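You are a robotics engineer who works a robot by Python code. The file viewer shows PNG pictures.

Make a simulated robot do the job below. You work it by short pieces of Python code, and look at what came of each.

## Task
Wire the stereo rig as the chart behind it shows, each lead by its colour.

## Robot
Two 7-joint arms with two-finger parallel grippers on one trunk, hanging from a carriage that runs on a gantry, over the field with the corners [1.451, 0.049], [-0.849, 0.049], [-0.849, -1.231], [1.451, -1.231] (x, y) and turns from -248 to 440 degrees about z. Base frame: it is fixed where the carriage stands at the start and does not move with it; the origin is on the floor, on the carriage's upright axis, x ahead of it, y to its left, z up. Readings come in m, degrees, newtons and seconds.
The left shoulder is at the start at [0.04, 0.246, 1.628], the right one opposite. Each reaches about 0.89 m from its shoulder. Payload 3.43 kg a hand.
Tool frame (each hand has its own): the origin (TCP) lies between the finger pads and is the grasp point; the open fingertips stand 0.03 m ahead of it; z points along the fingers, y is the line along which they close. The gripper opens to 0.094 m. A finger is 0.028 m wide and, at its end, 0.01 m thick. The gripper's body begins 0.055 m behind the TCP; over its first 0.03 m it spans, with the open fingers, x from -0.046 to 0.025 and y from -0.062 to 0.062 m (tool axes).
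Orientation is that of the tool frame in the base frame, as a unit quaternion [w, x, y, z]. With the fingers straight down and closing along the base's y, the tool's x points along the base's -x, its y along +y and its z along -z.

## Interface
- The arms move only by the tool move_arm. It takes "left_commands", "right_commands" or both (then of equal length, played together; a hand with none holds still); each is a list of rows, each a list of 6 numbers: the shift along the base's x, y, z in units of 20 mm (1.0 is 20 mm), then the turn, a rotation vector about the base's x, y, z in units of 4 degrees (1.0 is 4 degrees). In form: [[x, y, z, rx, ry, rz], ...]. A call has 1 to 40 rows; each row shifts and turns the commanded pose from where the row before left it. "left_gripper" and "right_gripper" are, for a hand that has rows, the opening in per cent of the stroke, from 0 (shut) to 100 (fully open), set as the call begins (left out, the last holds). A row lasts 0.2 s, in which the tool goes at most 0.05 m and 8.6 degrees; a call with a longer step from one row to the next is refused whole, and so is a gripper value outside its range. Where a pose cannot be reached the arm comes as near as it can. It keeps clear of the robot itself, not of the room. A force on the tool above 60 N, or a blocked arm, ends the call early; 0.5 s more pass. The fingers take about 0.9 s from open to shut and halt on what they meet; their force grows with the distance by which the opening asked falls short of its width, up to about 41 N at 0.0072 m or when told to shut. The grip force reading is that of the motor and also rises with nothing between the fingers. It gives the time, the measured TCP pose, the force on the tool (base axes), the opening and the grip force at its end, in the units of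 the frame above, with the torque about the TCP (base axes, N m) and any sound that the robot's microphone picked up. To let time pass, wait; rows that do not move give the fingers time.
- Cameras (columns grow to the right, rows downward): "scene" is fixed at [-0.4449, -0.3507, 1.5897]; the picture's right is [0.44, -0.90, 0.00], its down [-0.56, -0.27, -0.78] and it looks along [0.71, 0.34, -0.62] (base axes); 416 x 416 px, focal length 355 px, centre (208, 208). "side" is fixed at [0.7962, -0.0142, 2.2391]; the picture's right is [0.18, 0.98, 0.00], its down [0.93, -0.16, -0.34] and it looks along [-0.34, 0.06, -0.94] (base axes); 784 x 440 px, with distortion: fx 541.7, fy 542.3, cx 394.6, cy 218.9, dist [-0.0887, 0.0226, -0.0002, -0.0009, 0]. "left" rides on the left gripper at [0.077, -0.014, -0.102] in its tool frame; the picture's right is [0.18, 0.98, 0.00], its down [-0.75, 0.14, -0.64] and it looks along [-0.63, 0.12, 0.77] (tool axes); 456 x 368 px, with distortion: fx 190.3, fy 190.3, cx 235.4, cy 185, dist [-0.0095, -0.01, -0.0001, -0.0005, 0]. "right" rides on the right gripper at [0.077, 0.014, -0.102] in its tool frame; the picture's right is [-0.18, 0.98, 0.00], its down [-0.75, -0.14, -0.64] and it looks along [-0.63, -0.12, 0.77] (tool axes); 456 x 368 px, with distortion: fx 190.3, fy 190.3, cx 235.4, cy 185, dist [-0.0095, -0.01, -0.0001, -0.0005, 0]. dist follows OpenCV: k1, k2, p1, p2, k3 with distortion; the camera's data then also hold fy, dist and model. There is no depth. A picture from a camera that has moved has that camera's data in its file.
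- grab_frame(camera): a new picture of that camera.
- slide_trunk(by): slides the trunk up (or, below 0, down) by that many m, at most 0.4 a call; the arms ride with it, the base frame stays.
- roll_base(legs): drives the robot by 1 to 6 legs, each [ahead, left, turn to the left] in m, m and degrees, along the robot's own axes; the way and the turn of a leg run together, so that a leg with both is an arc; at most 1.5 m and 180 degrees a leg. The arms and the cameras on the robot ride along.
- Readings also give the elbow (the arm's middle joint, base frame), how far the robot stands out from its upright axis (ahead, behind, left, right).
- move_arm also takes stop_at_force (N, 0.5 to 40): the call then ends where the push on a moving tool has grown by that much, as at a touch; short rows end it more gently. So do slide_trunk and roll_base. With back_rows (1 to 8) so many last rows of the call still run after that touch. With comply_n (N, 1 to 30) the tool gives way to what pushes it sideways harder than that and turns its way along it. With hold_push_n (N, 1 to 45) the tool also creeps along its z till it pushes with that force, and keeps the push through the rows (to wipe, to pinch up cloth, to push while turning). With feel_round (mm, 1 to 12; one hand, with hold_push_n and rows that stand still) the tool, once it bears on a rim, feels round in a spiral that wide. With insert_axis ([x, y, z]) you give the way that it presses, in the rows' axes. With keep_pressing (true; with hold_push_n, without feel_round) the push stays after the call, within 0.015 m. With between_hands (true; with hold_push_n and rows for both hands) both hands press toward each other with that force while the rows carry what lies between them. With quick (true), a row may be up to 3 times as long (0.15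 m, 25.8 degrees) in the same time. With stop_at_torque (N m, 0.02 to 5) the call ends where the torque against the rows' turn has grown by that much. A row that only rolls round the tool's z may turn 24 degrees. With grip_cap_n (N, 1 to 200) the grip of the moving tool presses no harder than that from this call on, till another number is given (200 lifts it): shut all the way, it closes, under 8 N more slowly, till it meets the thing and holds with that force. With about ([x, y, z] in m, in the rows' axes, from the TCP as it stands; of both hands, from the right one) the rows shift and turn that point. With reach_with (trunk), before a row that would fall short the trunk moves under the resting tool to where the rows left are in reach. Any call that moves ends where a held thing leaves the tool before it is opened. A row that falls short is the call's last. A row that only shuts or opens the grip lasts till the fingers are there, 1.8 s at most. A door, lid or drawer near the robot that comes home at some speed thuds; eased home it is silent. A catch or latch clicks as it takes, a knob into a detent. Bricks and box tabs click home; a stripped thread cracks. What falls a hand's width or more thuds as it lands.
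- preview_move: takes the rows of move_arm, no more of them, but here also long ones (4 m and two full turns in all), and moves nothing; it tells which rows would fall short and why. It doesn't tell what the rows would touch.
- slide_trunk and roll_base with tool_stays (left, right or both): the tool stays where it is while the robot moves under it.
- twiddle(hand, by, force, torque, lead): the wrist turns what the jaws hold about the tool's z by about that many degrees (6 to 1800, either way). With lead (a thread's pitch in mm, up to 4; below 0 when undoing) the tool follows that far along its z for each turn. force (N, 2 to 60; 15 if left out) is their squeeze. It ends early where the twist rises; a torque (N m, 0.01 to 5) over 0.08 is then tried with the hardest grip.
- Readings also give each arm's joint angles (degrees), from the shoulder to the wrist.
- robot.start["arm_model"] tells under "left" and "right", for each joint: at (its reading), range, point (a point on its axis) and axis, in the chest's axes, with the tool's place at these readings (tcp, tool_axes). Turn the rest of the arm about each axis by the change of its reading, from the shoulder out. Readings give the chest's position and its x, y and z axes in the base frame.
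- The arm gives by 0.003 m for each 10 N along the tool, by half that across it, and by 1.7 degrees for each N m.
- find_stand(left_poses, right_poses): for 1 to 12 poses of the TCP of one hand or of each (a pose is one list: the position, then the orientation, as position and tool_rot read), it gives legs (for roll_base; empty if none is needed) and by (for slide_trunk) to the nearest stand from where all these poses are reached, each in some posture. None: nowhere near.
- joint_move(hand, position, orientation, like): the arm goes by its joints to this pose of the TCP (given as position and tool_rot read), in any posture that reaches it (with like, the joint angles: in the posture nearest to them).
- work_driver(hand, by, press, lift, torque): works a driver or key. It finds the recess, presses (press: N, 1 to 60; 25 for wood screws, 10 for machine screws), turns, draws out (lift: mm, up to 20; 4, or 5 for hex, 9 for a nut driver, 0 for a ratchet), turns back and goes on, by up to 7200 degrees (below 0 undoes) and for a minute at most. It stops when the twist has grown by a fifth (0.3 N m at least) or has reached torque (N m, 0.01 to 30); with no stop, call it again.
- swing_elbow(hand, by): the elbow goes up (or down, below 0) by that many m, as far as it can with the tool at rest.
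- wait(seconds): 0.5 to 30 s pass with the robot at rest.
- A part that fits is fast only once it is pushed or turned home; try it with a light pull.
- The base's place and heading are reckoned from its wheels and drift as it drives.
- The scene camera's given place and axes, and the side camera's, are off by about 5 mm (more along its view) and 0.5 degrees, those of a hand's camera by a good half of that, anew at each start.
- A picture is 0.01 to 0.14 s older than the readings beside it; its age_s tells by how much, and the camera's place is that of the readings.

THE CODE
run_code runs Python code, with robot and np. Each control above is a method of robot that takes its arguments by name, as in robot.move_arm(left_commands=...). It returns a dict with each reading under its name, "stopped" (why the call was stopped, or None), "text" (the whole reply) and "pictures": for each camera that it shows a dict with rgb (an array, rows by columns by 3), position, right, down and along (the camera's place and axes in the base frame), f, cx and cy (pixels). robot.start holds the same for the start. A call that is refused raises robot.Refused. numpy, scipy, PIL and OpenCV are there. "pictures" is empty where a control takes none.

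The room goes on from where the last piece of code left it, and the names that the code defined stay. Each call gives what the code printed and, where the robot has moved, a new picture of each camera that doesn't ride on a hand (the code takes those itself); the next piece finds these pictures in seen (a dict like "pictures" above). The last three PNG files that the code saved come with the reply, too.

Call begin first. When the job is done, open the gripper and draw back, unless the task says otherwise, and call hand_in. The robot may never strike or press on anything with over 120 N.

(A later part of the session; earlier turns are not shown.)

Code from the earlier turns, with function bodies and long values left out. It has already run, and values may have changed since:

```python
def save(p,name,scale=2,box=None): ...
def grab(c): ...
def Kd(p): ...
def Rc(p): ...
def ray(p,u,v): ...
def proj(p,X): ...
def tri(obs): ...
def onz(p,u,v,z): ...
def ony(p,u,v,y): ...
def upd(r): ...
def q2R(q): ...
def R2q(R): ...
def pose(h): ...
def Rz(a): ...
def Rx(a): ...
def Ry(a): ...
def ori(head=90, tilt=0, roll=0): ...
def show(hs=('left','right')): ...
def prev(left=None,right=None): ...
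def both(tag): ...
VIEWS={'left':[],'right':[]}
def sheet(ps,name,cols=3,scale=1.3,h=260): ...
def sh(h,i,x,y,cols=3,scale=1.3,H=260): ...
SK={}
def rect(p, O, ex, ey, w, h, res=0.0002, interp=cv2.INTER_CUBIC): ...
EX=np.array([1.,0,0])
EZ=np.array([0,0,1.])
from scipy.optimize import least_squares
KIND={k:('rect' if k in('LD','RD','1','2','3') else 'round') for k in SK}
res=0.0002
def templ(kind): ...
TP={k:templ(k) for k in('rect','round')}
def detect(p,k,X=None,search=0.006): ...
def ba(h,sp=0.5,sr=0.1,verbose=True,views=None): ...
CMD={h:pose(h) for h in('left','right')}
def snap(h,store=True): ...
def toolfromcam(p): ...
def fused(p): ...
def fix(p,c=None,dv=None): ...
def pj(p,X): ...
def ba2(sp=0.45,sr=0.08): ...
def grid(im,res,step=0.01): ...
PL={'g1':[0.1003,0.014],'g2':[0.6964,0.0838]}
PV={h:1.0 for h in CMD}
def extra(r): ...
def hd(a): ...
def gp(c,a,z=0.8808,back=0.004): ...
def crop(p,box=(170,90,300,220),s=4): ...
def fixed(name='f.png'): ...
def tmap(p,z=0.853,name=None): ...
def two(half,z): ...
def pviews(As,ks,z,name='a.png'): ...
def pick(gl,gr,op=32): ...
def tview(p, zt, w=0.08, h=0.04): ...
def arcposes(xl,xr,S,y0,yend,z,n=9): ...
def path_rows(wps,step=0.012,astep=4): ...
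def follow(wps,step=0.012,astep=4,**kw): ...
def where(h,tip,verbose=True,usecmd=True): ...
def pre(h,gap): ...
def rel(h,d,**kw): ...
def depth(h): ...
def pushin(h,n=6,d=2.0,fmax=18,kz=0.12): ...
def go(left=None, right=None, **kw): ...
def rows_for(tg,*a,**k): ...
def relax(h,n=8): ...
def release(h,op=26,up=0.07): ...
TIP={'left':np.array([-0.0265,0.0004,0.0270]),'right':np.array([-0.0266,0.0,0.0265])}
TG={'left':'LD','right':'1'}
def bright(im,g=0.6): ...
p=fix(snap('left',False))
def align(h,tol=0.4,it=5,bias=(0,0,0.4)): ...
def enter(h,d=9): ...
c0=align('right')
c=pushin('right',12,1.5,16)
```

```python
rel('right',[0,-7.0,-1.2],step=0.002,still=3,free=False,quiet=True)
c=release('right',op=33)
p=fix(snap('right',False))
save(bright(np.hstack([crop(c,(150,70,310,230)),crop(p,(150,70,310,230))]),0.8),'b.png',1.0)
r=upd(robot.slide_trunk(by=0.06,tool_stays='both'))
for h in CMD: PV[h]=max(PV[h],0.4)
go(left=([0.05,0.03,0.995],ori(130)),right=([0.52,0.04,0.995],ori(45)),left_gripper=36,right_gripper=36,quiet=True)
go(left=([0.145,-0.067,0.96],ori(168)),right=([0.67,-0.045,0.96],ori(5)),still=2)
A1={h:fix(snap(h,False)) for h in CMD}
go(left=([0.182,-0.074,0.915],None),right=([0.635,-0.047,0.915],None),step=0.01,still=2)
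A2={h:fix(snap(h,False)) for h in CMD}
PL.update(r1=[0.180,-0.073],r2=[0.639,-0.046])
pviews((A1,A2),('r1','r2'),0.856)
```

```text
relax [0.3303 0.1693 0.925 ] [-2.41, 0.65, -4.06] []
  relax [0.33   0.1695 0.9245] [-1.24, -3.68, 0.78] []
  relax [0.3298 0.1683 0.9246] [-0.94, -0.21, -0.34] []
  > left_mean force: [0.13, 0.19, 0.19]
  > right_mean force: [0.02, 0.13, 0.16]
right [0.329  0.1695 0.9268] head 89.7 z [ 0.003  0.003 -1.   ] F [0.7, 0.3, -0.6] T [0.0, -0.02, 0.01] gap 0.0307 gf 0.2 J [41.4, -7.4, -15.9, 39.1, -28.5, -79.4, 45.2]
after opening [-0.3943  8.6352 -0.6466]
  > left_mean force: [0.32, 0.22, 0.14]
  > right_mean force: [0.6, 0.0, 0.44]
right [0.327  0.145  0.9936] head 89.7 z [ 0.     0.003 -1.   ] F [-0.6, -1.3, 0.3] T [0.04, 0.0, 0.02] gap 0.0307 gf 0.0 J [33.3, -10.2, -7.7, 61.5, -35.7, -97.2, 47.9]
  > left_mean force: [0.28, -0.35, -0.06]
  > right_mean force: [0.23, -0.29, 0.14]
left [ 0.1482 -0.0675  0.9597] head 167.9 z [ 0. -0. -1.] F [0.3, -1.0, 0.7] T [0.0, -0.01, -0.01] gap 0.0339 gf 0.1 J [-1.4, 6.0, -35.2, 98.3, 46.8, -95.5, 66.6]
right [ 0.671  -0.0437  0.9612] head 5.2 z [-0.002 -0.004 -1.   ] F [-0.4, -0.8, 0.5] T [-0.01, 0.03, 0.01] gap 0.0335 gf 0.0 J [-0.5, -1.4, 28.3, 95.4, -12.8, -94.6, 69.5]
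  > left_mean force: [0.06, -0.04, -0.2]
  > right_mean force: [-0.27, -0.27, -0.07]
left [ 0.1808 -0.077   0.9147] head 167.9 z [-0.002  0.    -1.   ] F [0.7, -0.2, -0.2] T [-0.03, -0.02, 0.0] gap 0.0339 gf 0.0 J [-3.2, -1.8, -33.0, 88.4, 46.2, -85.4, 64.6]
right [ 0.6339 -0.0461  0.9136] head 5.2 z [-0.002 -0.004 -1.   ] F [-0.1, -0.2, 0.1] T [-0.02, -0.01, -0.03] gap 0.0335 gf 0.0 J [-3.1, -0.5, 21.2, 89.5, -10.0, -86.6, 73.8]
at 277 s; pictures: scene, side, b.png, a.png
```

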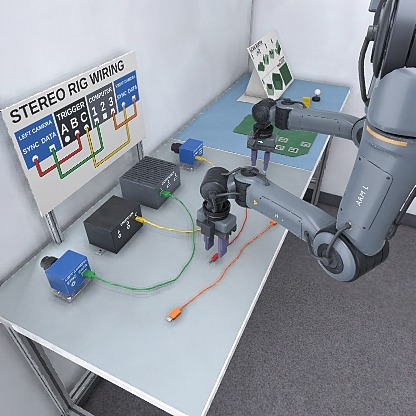

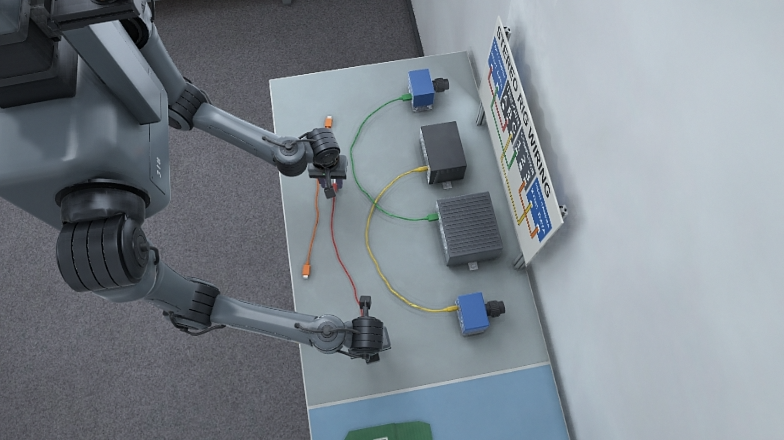

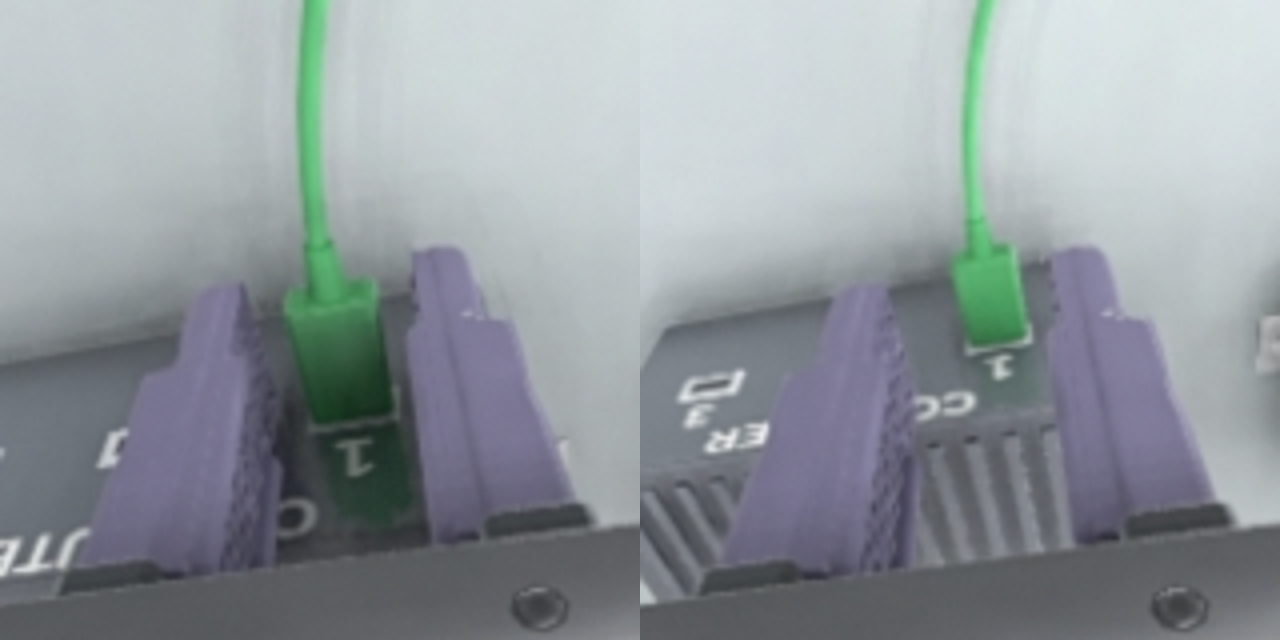

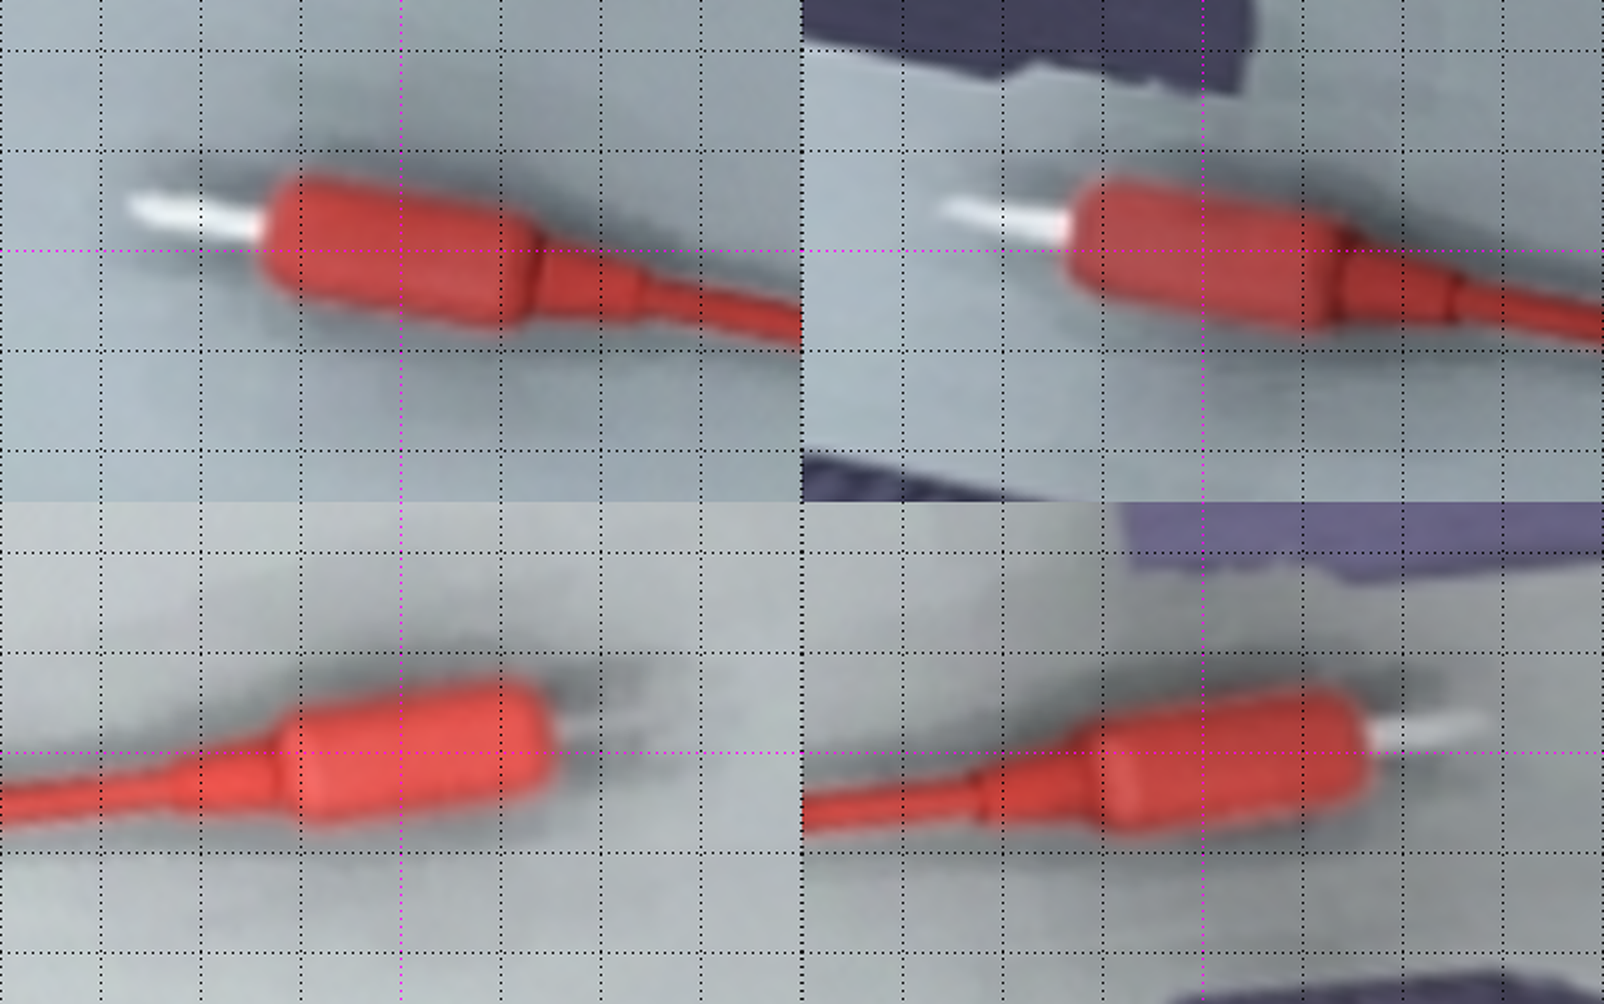

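```python
gl=gp((0.1804,-0.0732),170.1);gr=gp((0.6403,-0.0466),8.4)
B0,B1=pick(gl,gr,30)
RB1=B1
print([B1[h]['T'][0] for h in B1])
go(left=(gl[0]+[0.004,0,0.04],None),right=(gr[0]+[-0.004,0,0.04],None),step=0.008,quiet=True)
go(left=(gl[0]+[0.005,0,0.125],ori(175)),right=(gr[0]+[-0.005,-0.015,0.125],ori(5)),step=0.012,still=2)
B2={h:fix(snap(h,False)) for h in CMD}
save(bright(np.vstack([np.hstack([tview(B[h],0.0248) for B in(B0,B1,B2)]) for h in CMD]),0.8),'a.png',1.5)
```

```text
> left_mean force: [-0.63, 0.19, -0.45]
  > right_mean force: [-0.28, 0.1, -0.05]
left [ 0.1847 -0.0739  0.8793] head 169.9 z [-0.    -0.004 -1.   ] F [0.0, 0.2, -0.2] T [-0.02, 0.03, 0.0] gap 0.0275 gf 0.1 J [-3.7, -7.2, -26.7, 81.0, 42.4, -78.0, 64.5]
right [ 0.6352 -0.047   0.88  ] head 8.0 z [ 0.006  0.    -1.   ] F [-0.3, 0.2, 0.4] T [0.0, 0.03, 0.0] gap 0.0277 gf 0.0 J [-2.8, 1.8, 19.8, 83.0, -13.7, -80.7, 75.8]
  > left_mean force: [-0.04, -0.19, 0.16]
  > right_mean force: [-0.08, 0.02, 0.24]
left [ 0.1846 -0.0738  0.8794] head 169.9 z [-0.    -0.004 -1.   ] F [-0.3, -1.2, 0.6] T [0.0, 0.01, 0.02] gap 0.0107 gf 40.6 J [-3.7, -7.2, -26.7, 81.0, 42.4, -78.0, 64.5]
right [ 0.6353 -0.0469  0.88  ] head 8.6 z [ 0.    -0.006 -1.   ] F [0.3, 0.0, 1.8] T [-0.01, -0.01, 0.0] gap 0.011 gf 40.8 J [-2.4, 1.5, 20.5, 82.7, -14.3, -81.0, 75.2]
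[array([ 0.1844, -0.0738,  0.8802]), array([ 0.6356, -0.0464,  0.8803])]
  > left_mean force: [-0.13, -0.22, 0.63]
  > right_mean force: [-0.07, -0.25, -0.22]
left [ 0.1877 -0.0749  1.0035] head 175.1 z [ 0.     0.002 -1.   ] F [0.4, -0.2, -0.5] T [-0.03, 0.01, 0.0] gap 0.0107 gf 40.9 J [6.8, 10.5, -49.7, 102.0, 55.6, -104.4, 79.7]
right [ 0.6324 -0.0596  1.0066] head 4.9 z [-0.002  0.002 -1.   ] F [-1.1, 0.2, -0.1] T [0.0, 0.01, -0.01] gap 0.0106 gf 41.2 J [-4.0, -5.9, 26.7, 107.1, -17.3, -101.3, 75.0]
at 286 s; pictures: scene, side, a.png
```

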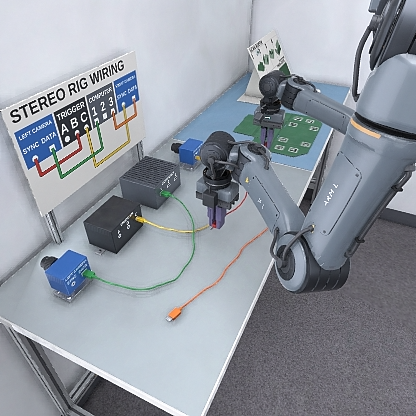

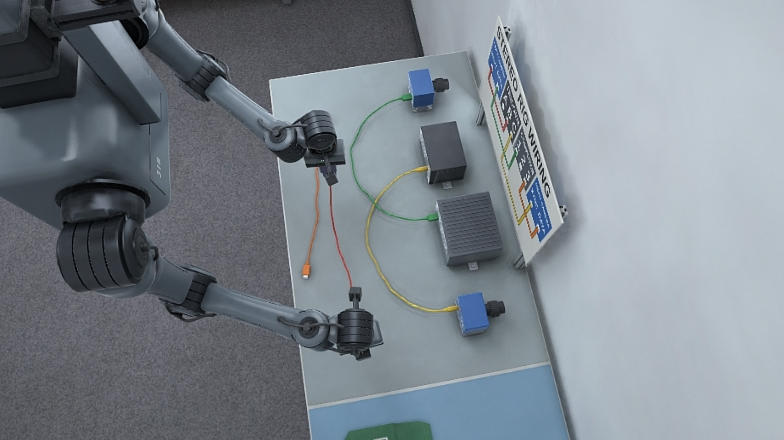

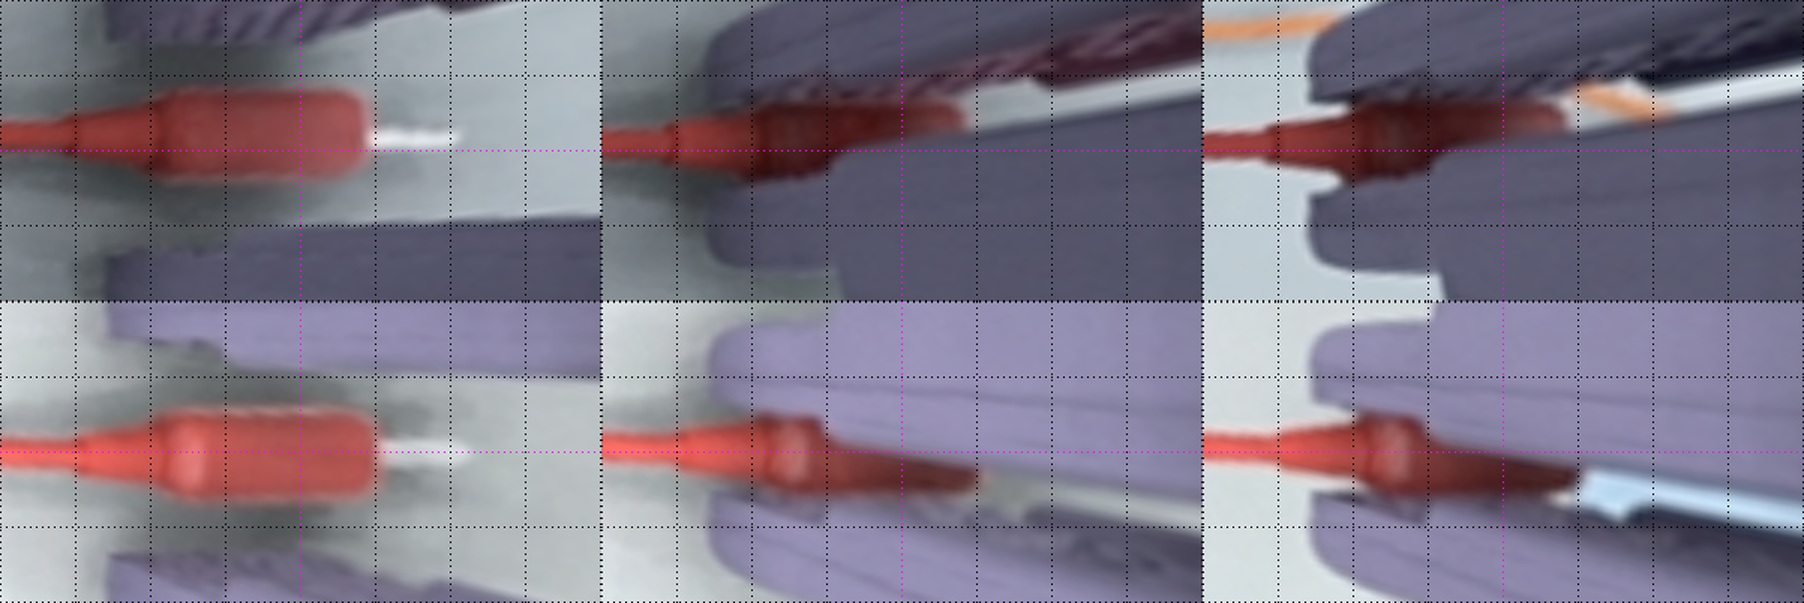

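```python
TIP={'left':np.array([-0.0306,0.0004,0.0243]),'right':np.array([-0.0320,0.0002,0.0244])}
TG={'left':'LS','right':'B'}
go(left=([0.2-0.221,-0.02,1.01],ori(180)),right=([0.2+0.221,-0.02,1.01],ori(0)),step=0.015,still=2)
def roll(legs,**kw):
    r=upd(robot.roll_base(legs=legs,**kw));print(r['stopped'],r['robot x, y, heading'])
    upd(robot.wait(seconds=1.0))
    for h in CMD: CMD[h]=pose(h);PV[h]=1.0
    show()
roll([[0.025,0.165,0]])
```

```text
> left_mean force: [-0.22, 0.0, 0.1]
  > right_mean force: [-0.12, 0.1, -0.02]
left [-0.0229 -0.0192  1.0114] head -180.0 z [ 0.     0.002 -1.   ] F [0.3, 0.2, 0.3] T [0.03, 0.02, 0.0] gap 0.0107 gf 41.1 J [2.0, 12.4, -14.6, 100.6, 53.7, -105.5, 51.8]
right [ 0.4197 -0.0185  1.0088] head 0.2 z [-0.002 -0.    -1.   ] F [-1.4, 0.1, -0.1] T [0.0, -0.02, -0.01] gap 0.0106 gf 41.0 J [-1.2, -1.3, -10.6, 102.6, -7.7, -101.6, 108.1]
None [0.094, -0.4099, 89.8]
left [-0.1893  0.0071  1.0112] head -180.0 z [ 0.     0.002 -1.   ] F [-0.8, 0.1, 0.1] T [0.01, 0.02, 0.02] gap 0.0107 gf 41.7 J [1.9, 12.4, -14.5, 100.6, 53.7, -105.5, 51.7]
right [0.2518 0.0066 1.0091] head 0.2 z [-0.002 -0.    -1.   ] F [-0.5, -0.6, 0.7] T [0.03, 0.02, -0.03] gap 0.0106 gf 41.8 J [-1.2, -1.3, -10.6, 102.6, -7.7, -101.6, 108.0]
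at 292 s; pictures: scene, side
```

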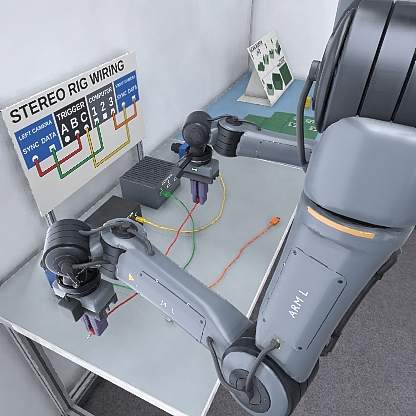

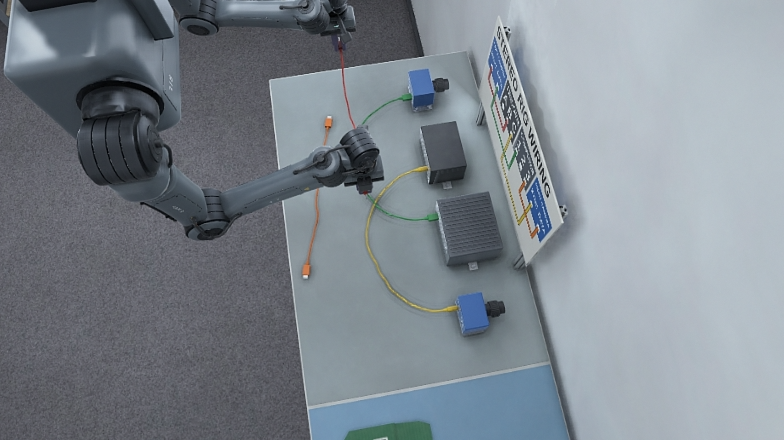

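```python
xl,xr=SK['LS'][0],SK['B'][0]
W=arcposes(xl,xr,0.402,0.005,0.13,1.005)
rows,_=path_rows(W);print(robot.preview_move(**rows)['text'])
RV=[]
def looks():
    for h in CMD: RV.append(snap(h,False))
for i,w in enumerate(W):
    go(**w,step=0.012,astep=4,still=3 if i>=3 else 0,quiet=True)
    if i>=3: looks()
for dx,t in((0.035,12),(-0.035,12),(0,0)):
    go(left=([xl+dx,0.13,1.0],ori(90,t)),right=([xr+dx,0.13,1.0],ori(90,t)),step=0.012,astep=4,still=3,quiet=True);looks()
show()
USED={'C','RS','LD','1'}
def reloc(RV,search=0.009):
    OB=[]
    for p in RV:
        q=fix(p);o=[]
        for k in SK:
            if k in USED or np.linalg.norm(SK[k]-q['position'])>0.32: continue
            d=detect(q,k,search=search)
            if d and d[1]>0.88: o.append((k,d[0]))
        if o: OB.append((p,o))
    print([(p['hand'][0],[k for k,_ in o]) for p,o in OB])
    c0=np.mean([SK[k] for _,o in OB for k,_ in o],0)
    def T(x,X): return Rz(x[3])@(X-c0)+c0+x[:3]*1e-3
    def f(x,raw=False):
        D=x[4:].reshape(-1,6)
        e=np.vstack([pj(fix(p,None,D[i]),np.array([T(x,SK[k]) for k,_ in o]))-np.array([u for _,u in o]) for i,(p,o) in enumerate(OB)])
        if raw: return e,D
        return np.r_[e.ravel()/0.15,x[0]/8,x[1]/8,x[2]/0.3,x[3]/0.7,(D[:,:3]/0.5).ravel(),(D[:,3:]/0.08).ravel()]
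    s=least_squares(f,np.zeros(4+6*len(OB)));e,D=f(s.x,True)
    sdv=np.sqrt(np.diag(np.linalg.inv(s.jac.T@s.jac)))
    print('shift',s.x[:4].round(2),'sd',sdv[:4].round(2),'rms',np.sqrt((e**2).mean()),'D',D.std(0))
    return {k:T(s.x,SK[k]) for k in SK},s.x[3]
SK0=dict(SK)
N,dyaw=reloc(RV);print(N)
sheet(RV[-8:],'a.png',4,1)
```

```text
every row is in reach
left [-0.0847  0.1298  0.9991] head 90.0 z [-0.001  0.001 -1.   ] F [-0.5, -0.4, 0.6] T [-0.01, -0.02, -0.01] gap 0.0107 gf 40.8 J [19.3, -2.2, -10.1, 75.7, 12.4, -95.2, -2.1]
right [0.145  0.1315 0.9995] head 90.1 z [ 0.001  0.004 -1.   ] F [-0.8, 0.3, -0.2] T [0.04, -0.03, 0.01] gap 0.0106 gf 41.4 J [27.1, -8.0, -14.1, 63.1, -37.5, -91.2, 53.6]
[('l', ['LS']), ('r', ['A', 'B']), ('l', ['LS']), ('r', ['A', 'B']), ('l', ['LS']), ('r', ['A', 'B']), ('l', ['LS']), ('r', ['A', 'B']), ('l', ['LS', 'A']), ('r', ['A']), ('l', ['A']), ('r', ['A']), ('l', ['A', 'B']), ('r', ['A', 'B']), ('l', ['LS', 'A']), ('r', ['LS']), ('l', ['A']), ('r', ['A'])]
shift [ 0.43 -0.04  0.09 -0.03] sd [0.14 0.19 0.19 0.06] rms 0.03825290910927245 D [0.3074 0.2635 0.195  0.0169 0.0183 0.0183]
{'LS': array([-0.0841,  0.187 ,  0.8998]), 'LD': array([-0.0442,  0.187 ,  0.8998]), 'A': array([0.1038, 0.1871, 0.8996]), 'B': array([0.1458, 0.1871, 0.8996]), 'C': array([0.1879, 0.187 , 0.8996]), 'RS': array([0.5758, 0.1863, 0.9002]), 'RD': array([0.6157, 0.1862, 0.9002]), '3': array([0.422 , 0.1866, 0.9   ]), '2': array([0.3761, 0.1867, 0.8999]), '1': array([0.33  , 0.1867, 0.8998])}
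at 308 s; pictures: scene, side, a.png
```

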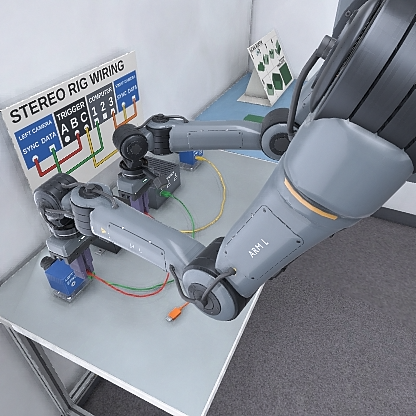

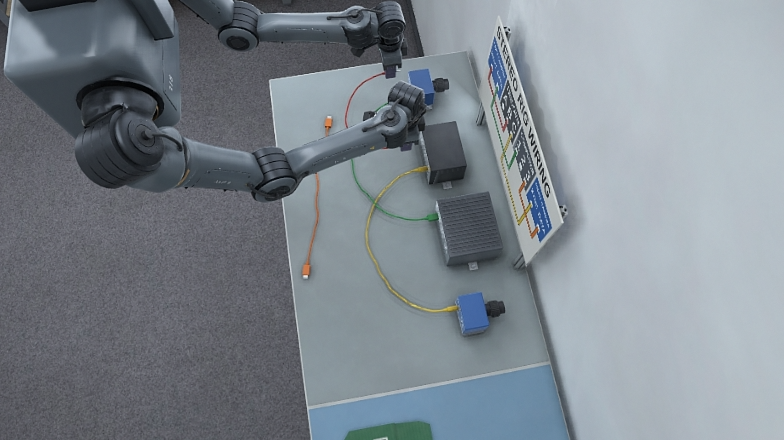

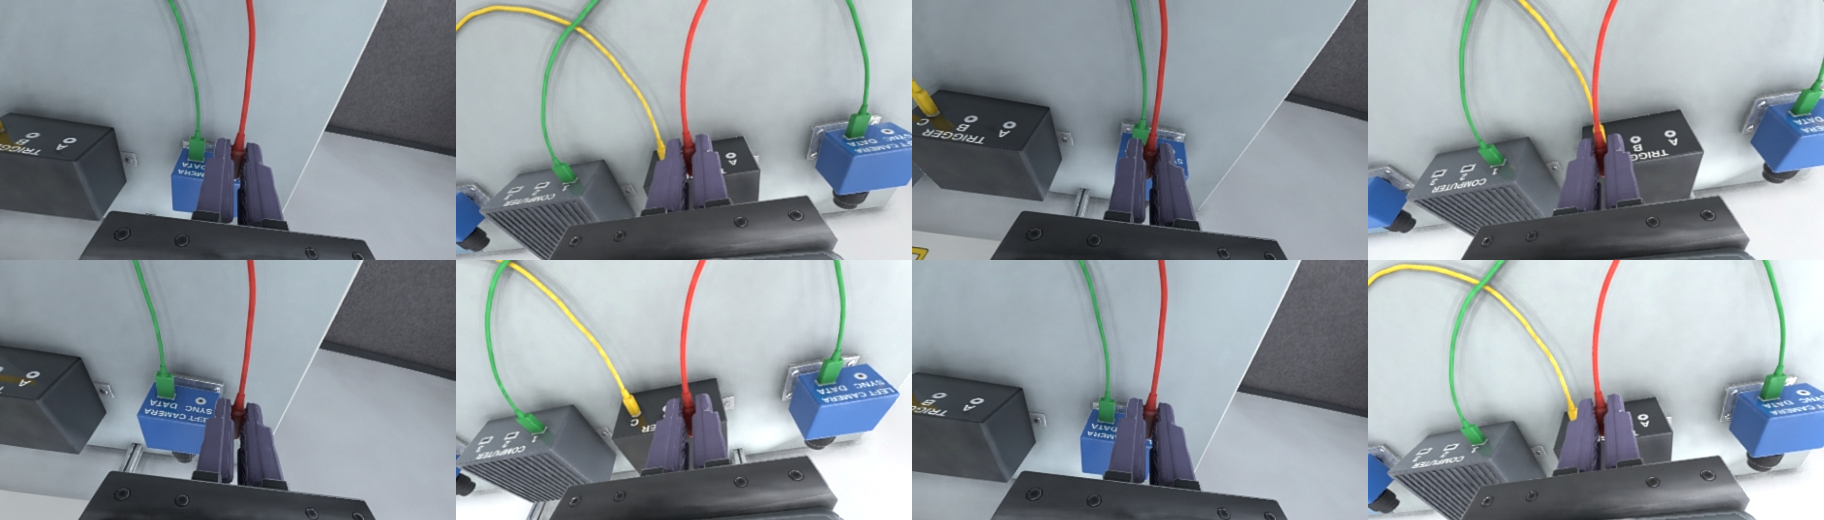

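```python
SK.update(N)
r=upd(robot.slide_trunk(by=-0.07,tool_stays='both'))
for h in CMD: PV[h]=max(PV[h],0.4)
go(left=(pre('left',0.018)[0]+[0,0,0.03],ori(90)),right=(pre('right',0.018)[0]+[0,0,0.03],ori(90)),step=0.008,quiet=True)
go(left=pre('left',0.016),right=pre('right',0.016),step=0.004,still=3,quiet=True,stop_at_force=5)
for h in CMD: X,_=where(h,TIP[h]);print('   off',(X-SK[TG[h]])*1e3)
go(left=pre('left',0.005),right=pre('right',0.005),step=0.004,still=3)
C={}
for h in CMD: X,C[h]=where(h,TIP[h]);print('   off',(X-SK[TG[h]])*1e3)
save(bright(np.vstack([np.hstack([tview(B[h],0.0248) for B in(RB1,C)]) for h in CMD]),0.8),'a.png',1.5)
sheet([C['left'],C['right']],'b.png',2,2)
```

```text
left [] dv [0. 0. 0. 0. 0. 0.] tip [-0.0841  0.1706  0.9008] tip by cmd [-0.0842  0.1709  0.9003] axis [0.0003 1.     0.0011] side [-1.      0.0003  0.0018]
   off [  0.0796 -16.3902   1.0449]
right [('A', 0.99), ('2', 0.93)] dv [ 0.38 -0.07 -0.1  -0.    0.   -0.02] tip [0.1448 0.1715 0.8997] tip by cmd [0.1455 0.1712 0.8997] axis [-0.0011  1.      0.0035] side [-1.    -0.001 -0.001]
   off [ -0.9737 -15.5323   0.1231]
  > left_mean force: [0.23, -0.41, -0.31]
  > right_mean force: [-0.11, -0.1, 0.24]
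left [-0.0855  0.1495  0.9258] head 90.0 z [-0.001  0.001 -1.   ] F [-0.8, -0.5, 0.6] T [-0.03, 0.0, 0.0] gap 0.0107 gf 40.7 J [23.7, -4.0, -8.1, 63.7, 12.4, -87.6, -3.5]
right [0.1456 0.1508 0.9231] head 90.2 z [ 0.    -0.003 -1.   ] F [0.8, -0.5, -0.5] T [-0.02, 0.01, 0.01] gap 0.0106 gf 40.8 J [33.6, -6.6, -18.7, 48.6, -34.5, -81.0, 53.3]
left [] dv [0. 0. 0. 0. 0. 0.] tip [-0.0851  0.1813  0.9001] tip by cmd [-0.0845  0.1817  0.9001] axis [-0.0002  1.      0.001 ] side [-1.     -0.0002  0.001 ]
   off [-0.9486 -5.7262  0.2734]
right [('A', 0.98), ('2', 0.92)] dv [-0.11 -0.33 -0.19 -0.01  0.02 -0.02] tip [0.145  0.182  0.8986] tip by cmd [0.1457 0.1822 0.8994] axis [-0.001  1.    -0.002] side [-1.     -0.001   0.0012]
   off [-0.858  -5.0861 -0.9824]
at 315 s; pictures: scene, side, a.png, b.png
```

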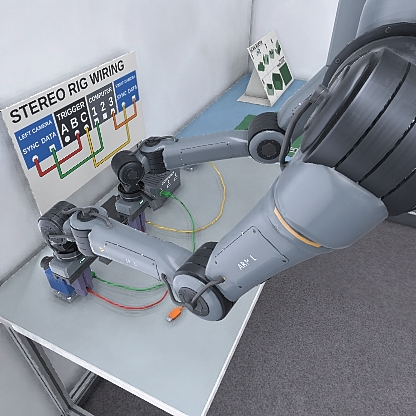

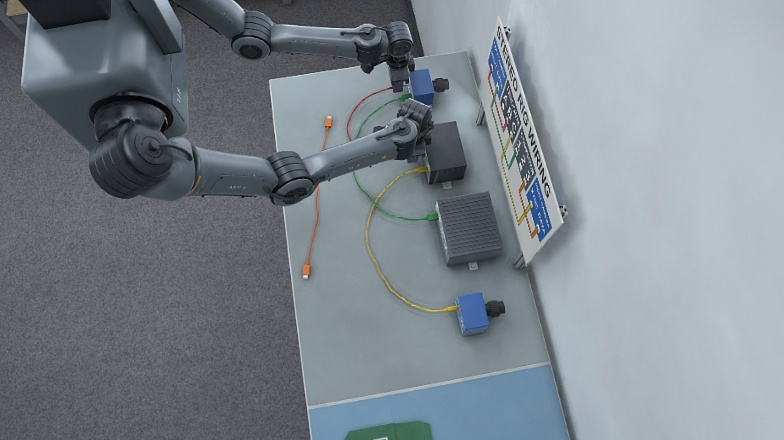

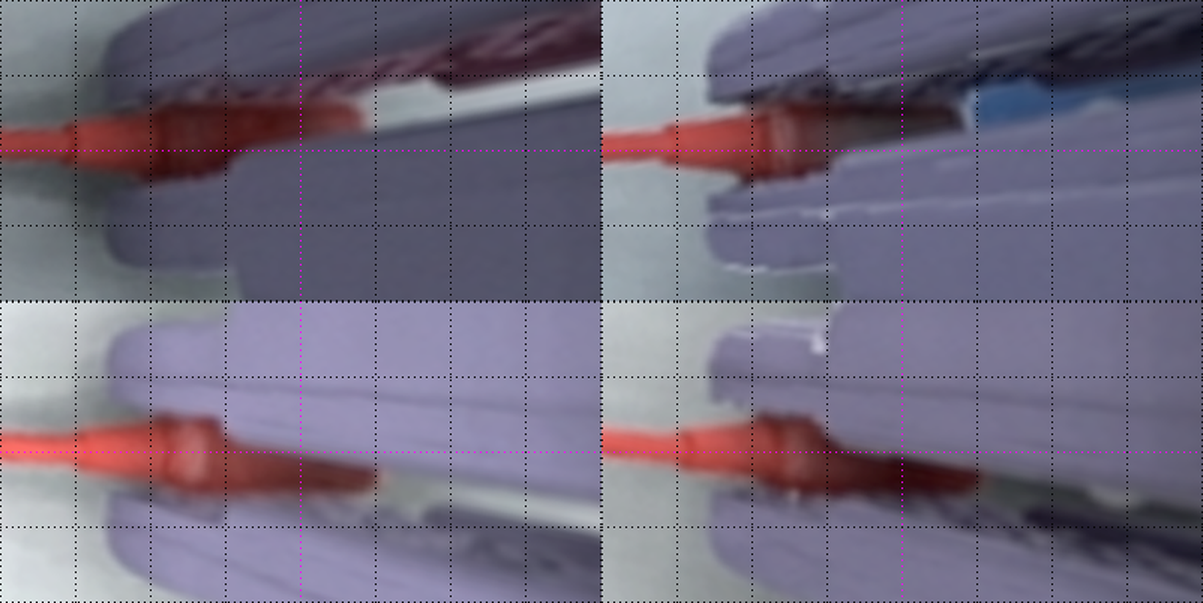

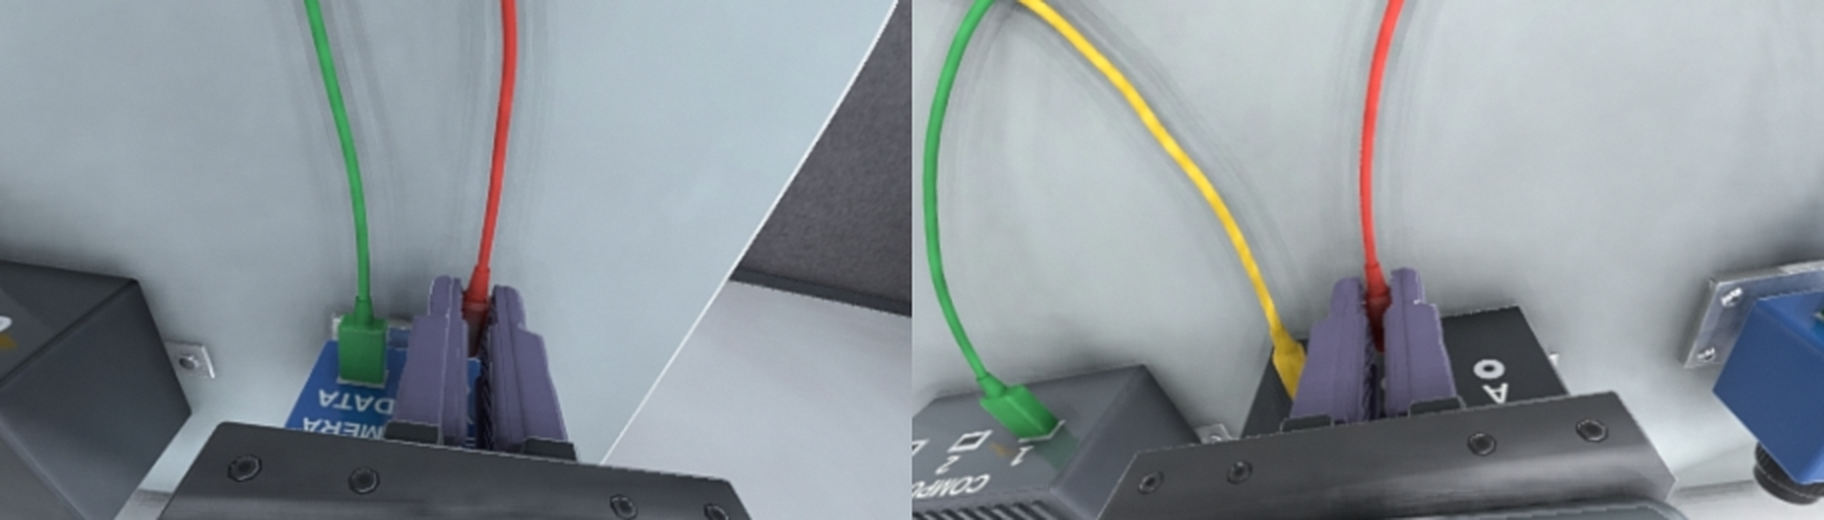

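```python
def add_text(name,base,off,w,h,views):
    ims=[]
    for p in views:
        q=fix(p);d=detect(q,base,X=SK0[base])
        if d and d[1]>0.93:
            ims.append(rect(q,d[2]+off,EX,EZ,w,h,res)[...,0].astype('f4'))
    T=np.mean(ims,0);TP[name]=T;KIND[name]=name;SK[name]=SK[base]+off;print(name,len(ims));return T
T1=add_text('tLD','LD',np.array([0.001,0,0.0155]),0.032,0.013,[VIEWS['left'][i] for i in(0,3,4,8)])
save(np.dstack([T1]*3).astype('u1'),'a.png',3)
X,_=where('left',TIP['left']);print((X-SK['LS'])*1e3)
c0=align('left',bias=(0,0,0.3))
e,c=enter('left',11)
```

```text
tLD 4
left [('tLD', 0.9)] dv [ 0.66 -0.18 -0.02 -0.   -0.   -0.01] tip [-0.0844  0.1811  0.9   ] tip by cmd [-0.0845  0.1817  0.9001] axis [0.    1.    0.001] side [-1.    -0.     0.001]
[-0.2834 -5.9057  0.2512]
   left off [-0.28 -5.9   0.25]
STOPPED stopped in row 10 (left hand): the force on the tool changed by as much as was asked; the commanded pose now lies on the row's line, as far along as the tool got
left [-0.0832  0.1576  0.9228] head 90.1 z [-0.004  0.001 -1.   ] F [-1.0, -1.8, 2.4] T [-0.02, 0.02, 0.0] gap 0.0107 gf 40.5 J [25.0, -4.2, -7.9, 61.6, 12.2, -86.8, -3.3]
  > left_mean force: [-1.21, -1.83, 0.99]
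  > right_mean force: [-0.24, -0.11, 0.13]
depth [ 0.9728  0.5739 -1.1875]
at 318 s; pictures: scene, side, a.png
```

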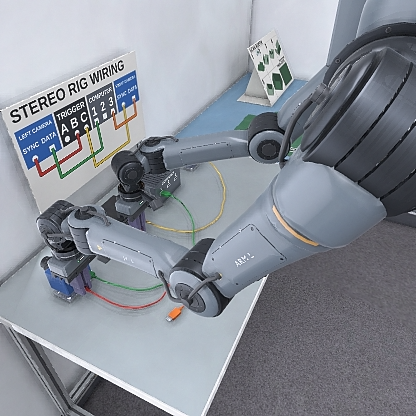

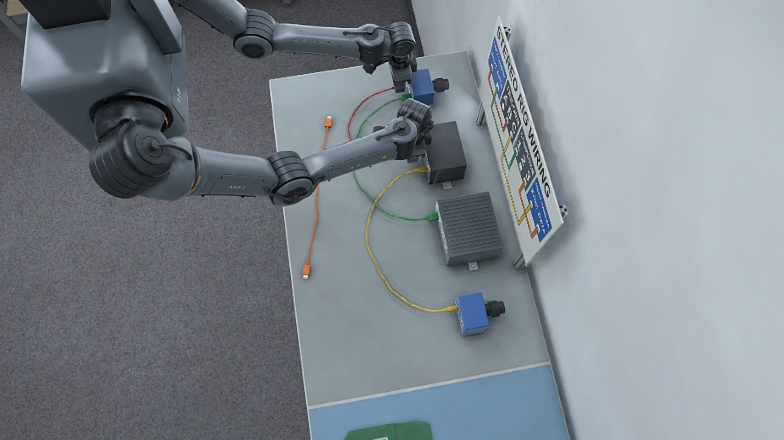

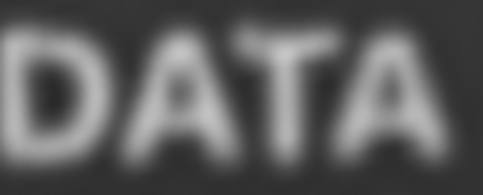

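```python
X,_=where('left',TIP['left'],usecmd=False);print((X-SK['LS'])*1e3)
rel('left',[-0.5,-3.5,0.5],step=0.002,still=3,free=False,quiet=True)
X,_=where('left',TIP['left']);print((X-SK['LS'])*1e3)
c0=align('left',bias=(-0.2,0,0.7),tol=0.5)
e,c=enter('left',9)
X,_=where('left',TIP['left'],usecmd=False)
```

```text
left [('tLD', 0.89)] dv [ 0.84 -0.14  0.06  0.   -0.   -0.01] tip [-0.0832  0.1876  0.8986] tip by cmd [-0.0845  0.1882  0.9001] axis [-0.0018  1.      0.001 ] side [-1.     -0.0018  0.0041]
[ 0.9737  0.5741 -1.187 ]
left [('tLD', 0.9)] dv [ 1.04 -0.57 -0.34 -0.01  0.   -0.02] tip [-0.0832  0.1842  0.8994] tip by cmd [-0.085   0.1847  0.9006] axis [0.0002 1.     0.001 ] side [-1.      0.0002  0.0012]
[ 0.9683 -2.8565 -0.3663]
   left off [ 0.97 -2.86 -0.37]
   left off [ 0.96 -2.96 -0.24]
   left off [-0.66 -3.45  0.74]
STOPPED stopped in row 8 (left hand): the force on the tool changed by as much as was asked; the commanded pose now lies on the row's line, as far along as the tool got
left [-0.0855  0.1605  0.9243] head 89.7 z [-0.    -0.003 -1.   ] F [1.7, 0.3, -0.6] T [0.01, 0.0, -0.04] gap 0.0107 gf 41.2 J [25.4, -4.3, -7.3, 61.3, 11.9, -87.0, -3.7]
  > left_mean force: [1.28, 0.43, -0.25]
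  > right_mean force: [0.34, -0.05, -0.11]
depth [0.1381 3.2848 0.2363]
left [('tLD', 0.89)] dv [ 1.32 -0.61 -0.25 -0.   -0.   -0.02] tip [-0.084   0.1903  0.9   ] tip by cmd [-0.0866  0.1911  0.9018] axis [ 0.0058  1.     -0.0014] side [-1.      0.0058 -0.0006]
at 323 s; pictures: scene, side
```

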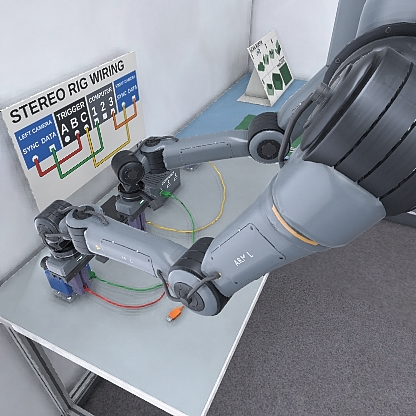

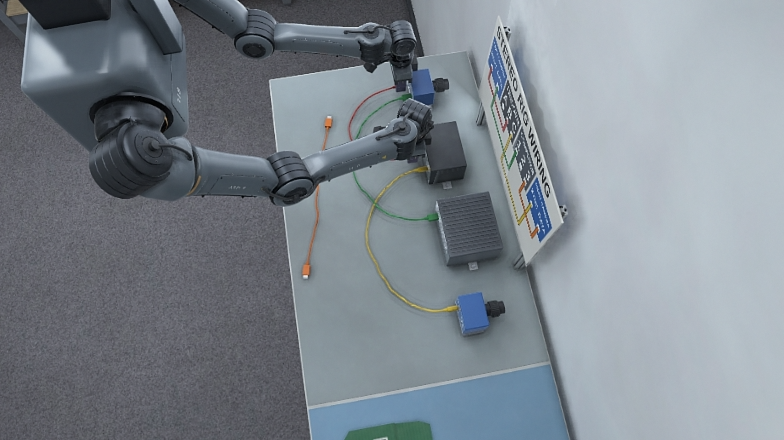

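```python
rel('left',[0.6,0,-0.3],still=3,free=False,quiet=True)
c=pushin('left',14,1.7,16)
save(bright(np.hstack([tview(RB1['left'],0.0248),tview(c,0.0248)])),'a.png',2)
```

```text
0 off [0.1 3.4 0.2] cmd [-0.0853  0.1622  0.9262] F [2.76, -1.31, 0.95] T [0.03, -0.09, -0.12] []
1 off [0.  4.  0.5] cmd [-0.085   0.1639  0.9262] F [2.22, -3.82, 1.94] T [-0.02, -0.06, -0.07] []
2 off [0.1 6.4 0.4] cmd [-0.0847  0.1656  0.9264] F [1.56, -3.02, 2.27] T [0.03, -0.04, -0.06] []
3 off [0.1 7.1 0.5] cmd [-0.0845  0.1673  0.9267] F [1.15, -4.51, 3.17] T [0.04, -0.03, -0.01] []
4 off [0.1 7.9 0.6] cmd [-0.0845  0.169   0.9271] F [1.97, -7.1, 2.04] T [-0.11, -0.04, -0.05] []
5 off [0.1 8.2 0.7] cmd [-0.0843  0.1707  0.9273] F [0.6, -7.63, 2.35] T [-0.14, -0.01, -0.03] []
6 off [0.1 9.2 0.6] cmd [-0.0843  0.1724  0.9276] F [0.89, -9.98, 3.84] T [-0.12, -0.02, -0.04] []
resync left [-0.5181 -7.7    -3.138 ] 0.83
7 off [0.1 9.8 0.4] cmd [-0.0843  0.1741  0.928 ] F [0.52, -12.37, 4.94] T [-0.16, -0.03, -0.03] []
8 off [ 0.1 13.2  0.5] cmd [-0.0843  0.1758  0.9286] F [0.66, -8.73, 1.72] T [-0.2, -0.02, 0.0] ['heard: snap']
resync left [ 0.5819 -7.9    -4.0372] 0.83
9 off [ 0.1 13.6  0.6] cmd [-0.0843  0.1775  0.9288] F [0.34, -10.61, 2.7] T [-0.16, 0.01, 0.03] []
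resync left [ 0.5819 -9.5    -4.2612] 1.09
10 off [ 0.2 13.7  0.4] cmd [-0.0843  0.1792  0.9292] F [-0.11, -14.13, 2.37] T [-0.22, 0.01, 0.0] []
resync left [  0.5819 -11.1     -4.5456] 1.15
11 off [ 0.2 13.7  0.4] cmd [-0.0843  0.1809  0.9294] F [0.54, -16.0, 2.98] T [-0.21, -0.04, 0.03] []
resync left [  0.5819 -12.7     -4.8032] 1.48
12 off [ 0.2 13.8  0.3] cmd [-0.0843  0.1826  0.9298] F [0.28, -19.35, 3.38] T [-0.3, -0.03, 0.0] []
at 338 s; pictures: scene, side, a.png
```

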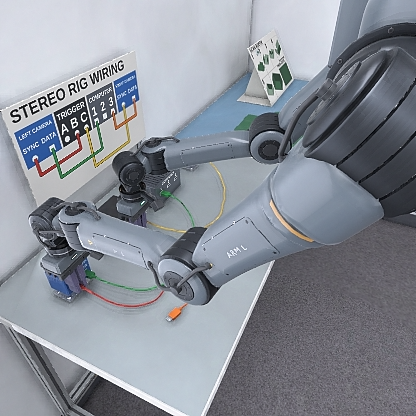

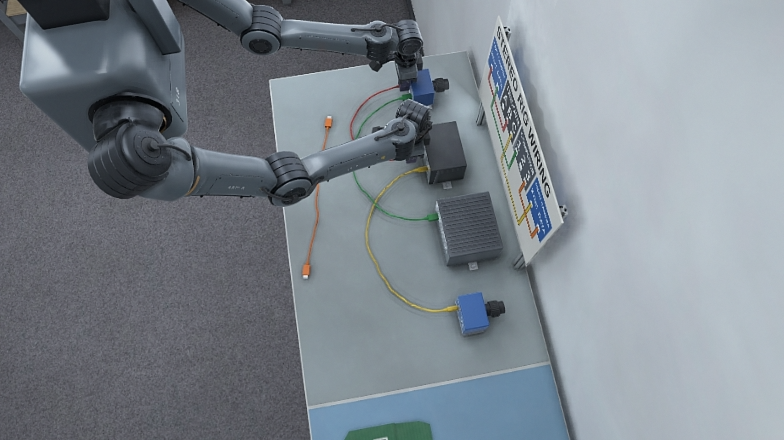

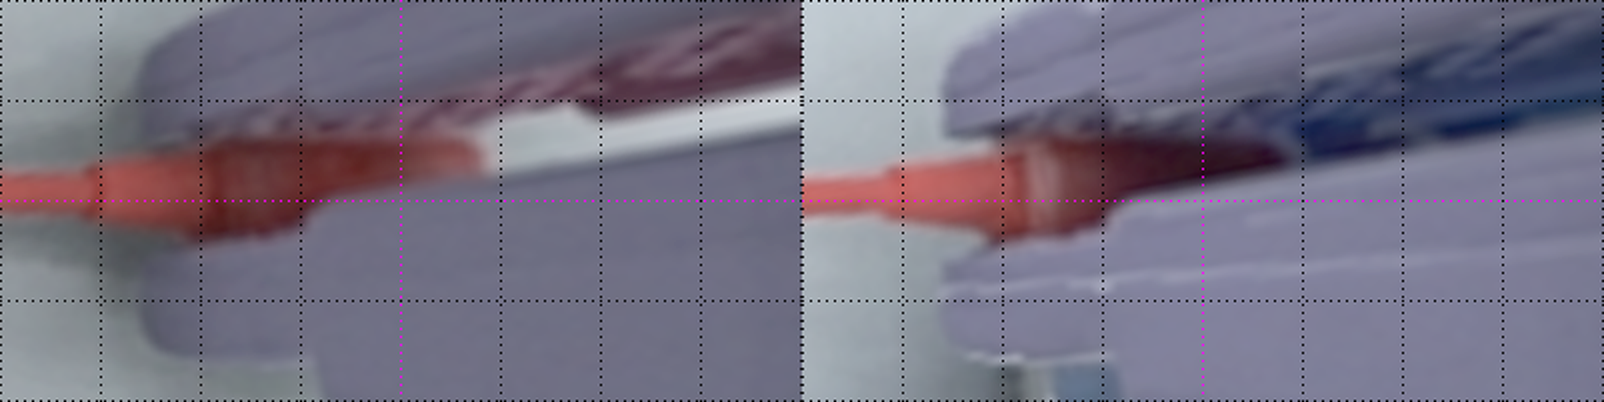

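```python
rel('left',[0,-10,-3.0],step=0.002,still=3,free=False)
c=release('left',op=24)
p=fix(snap('left',False))
save(bright(np.hstack([crop(c,(150,70,310,230)),crop(p,(150,70,310,230))]),0.8),'b.png',1.0)
c0=align('right',bias=(0,0,0.2))
e,c=enter('right',11)
```

```text
> left_mean force: [-0.44, -0.19, -2.38]
  > right_mean force: [0.23, 0.05, -0.22]
left [-0.0837  0.1694  0.9245] head 89.8 z [ 0.001 -0.001 -1.   ] F [0.2, 1.7, -3.8] T [-0.11, 0.0, 0.0] gap 0.0107 gf 41.2 J [27.9, -4.6, -6.9, 57.6, 11.5, -85.8, -3.4]
  relax [-0.0843  0.1725  0.9265] [-0.32, 1.55, -3.95] []
  relax [-0.0844  0.173   0.926 ] [0.52, -2.04, 0.56] []
  relax [-0.0843  0.1724  0.9261] [0.09, -0.12, -0.41] []
  > left_mean force: [0.0, -0.08, 0.1]
  > right_mean force: [-0.2, -0.01, -0.22]
left [-0.0837  0.1693  0.9244] head 89.8 z [ 0.  0. -1.] F [0.1, -0.6, 0.0] T [-0.02, -0.01, 0.02] gap 0.0228 gf 0.1 J [27.8, -4.6, -6.9, 57.7, 11.5, -85.8, -3.4]
after opening [-0.0188 13.8688  0.4584]
  > left_mean force: [-0.18, 0.27, 0.27]
  > right_mean force: [0.43, 0.02, -0.13]
left [-0.0839  0.1447  0.9934] head 89.8 z [ 0.  0. -1.] F [0.2, -0.2, 0.3] T [-0.02, 0.02, -0.01] gap 0.0228 gf 0.1 J [22.6, -2.0, -10.6, 76.8, 13.2, -99.7, -2.6]
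   right off [-0.96 -5.16 -0.92]
   right off [-0.85 -5.18 -0.89]
   right off [-0.89 -5.21 -0.19]
   right off [ 0.59 -5.68  0.75]
   right off [ 0.53 -5.63  0.73]
  > left_mean force: [-0.35, -0.07, -0.59]
  > right_mean force: [-0.53, -3.01, -1.47]
depth [-0.0301  3.2863 -0.628 ]
at 354 s; pictures: scene, side, b.png
```

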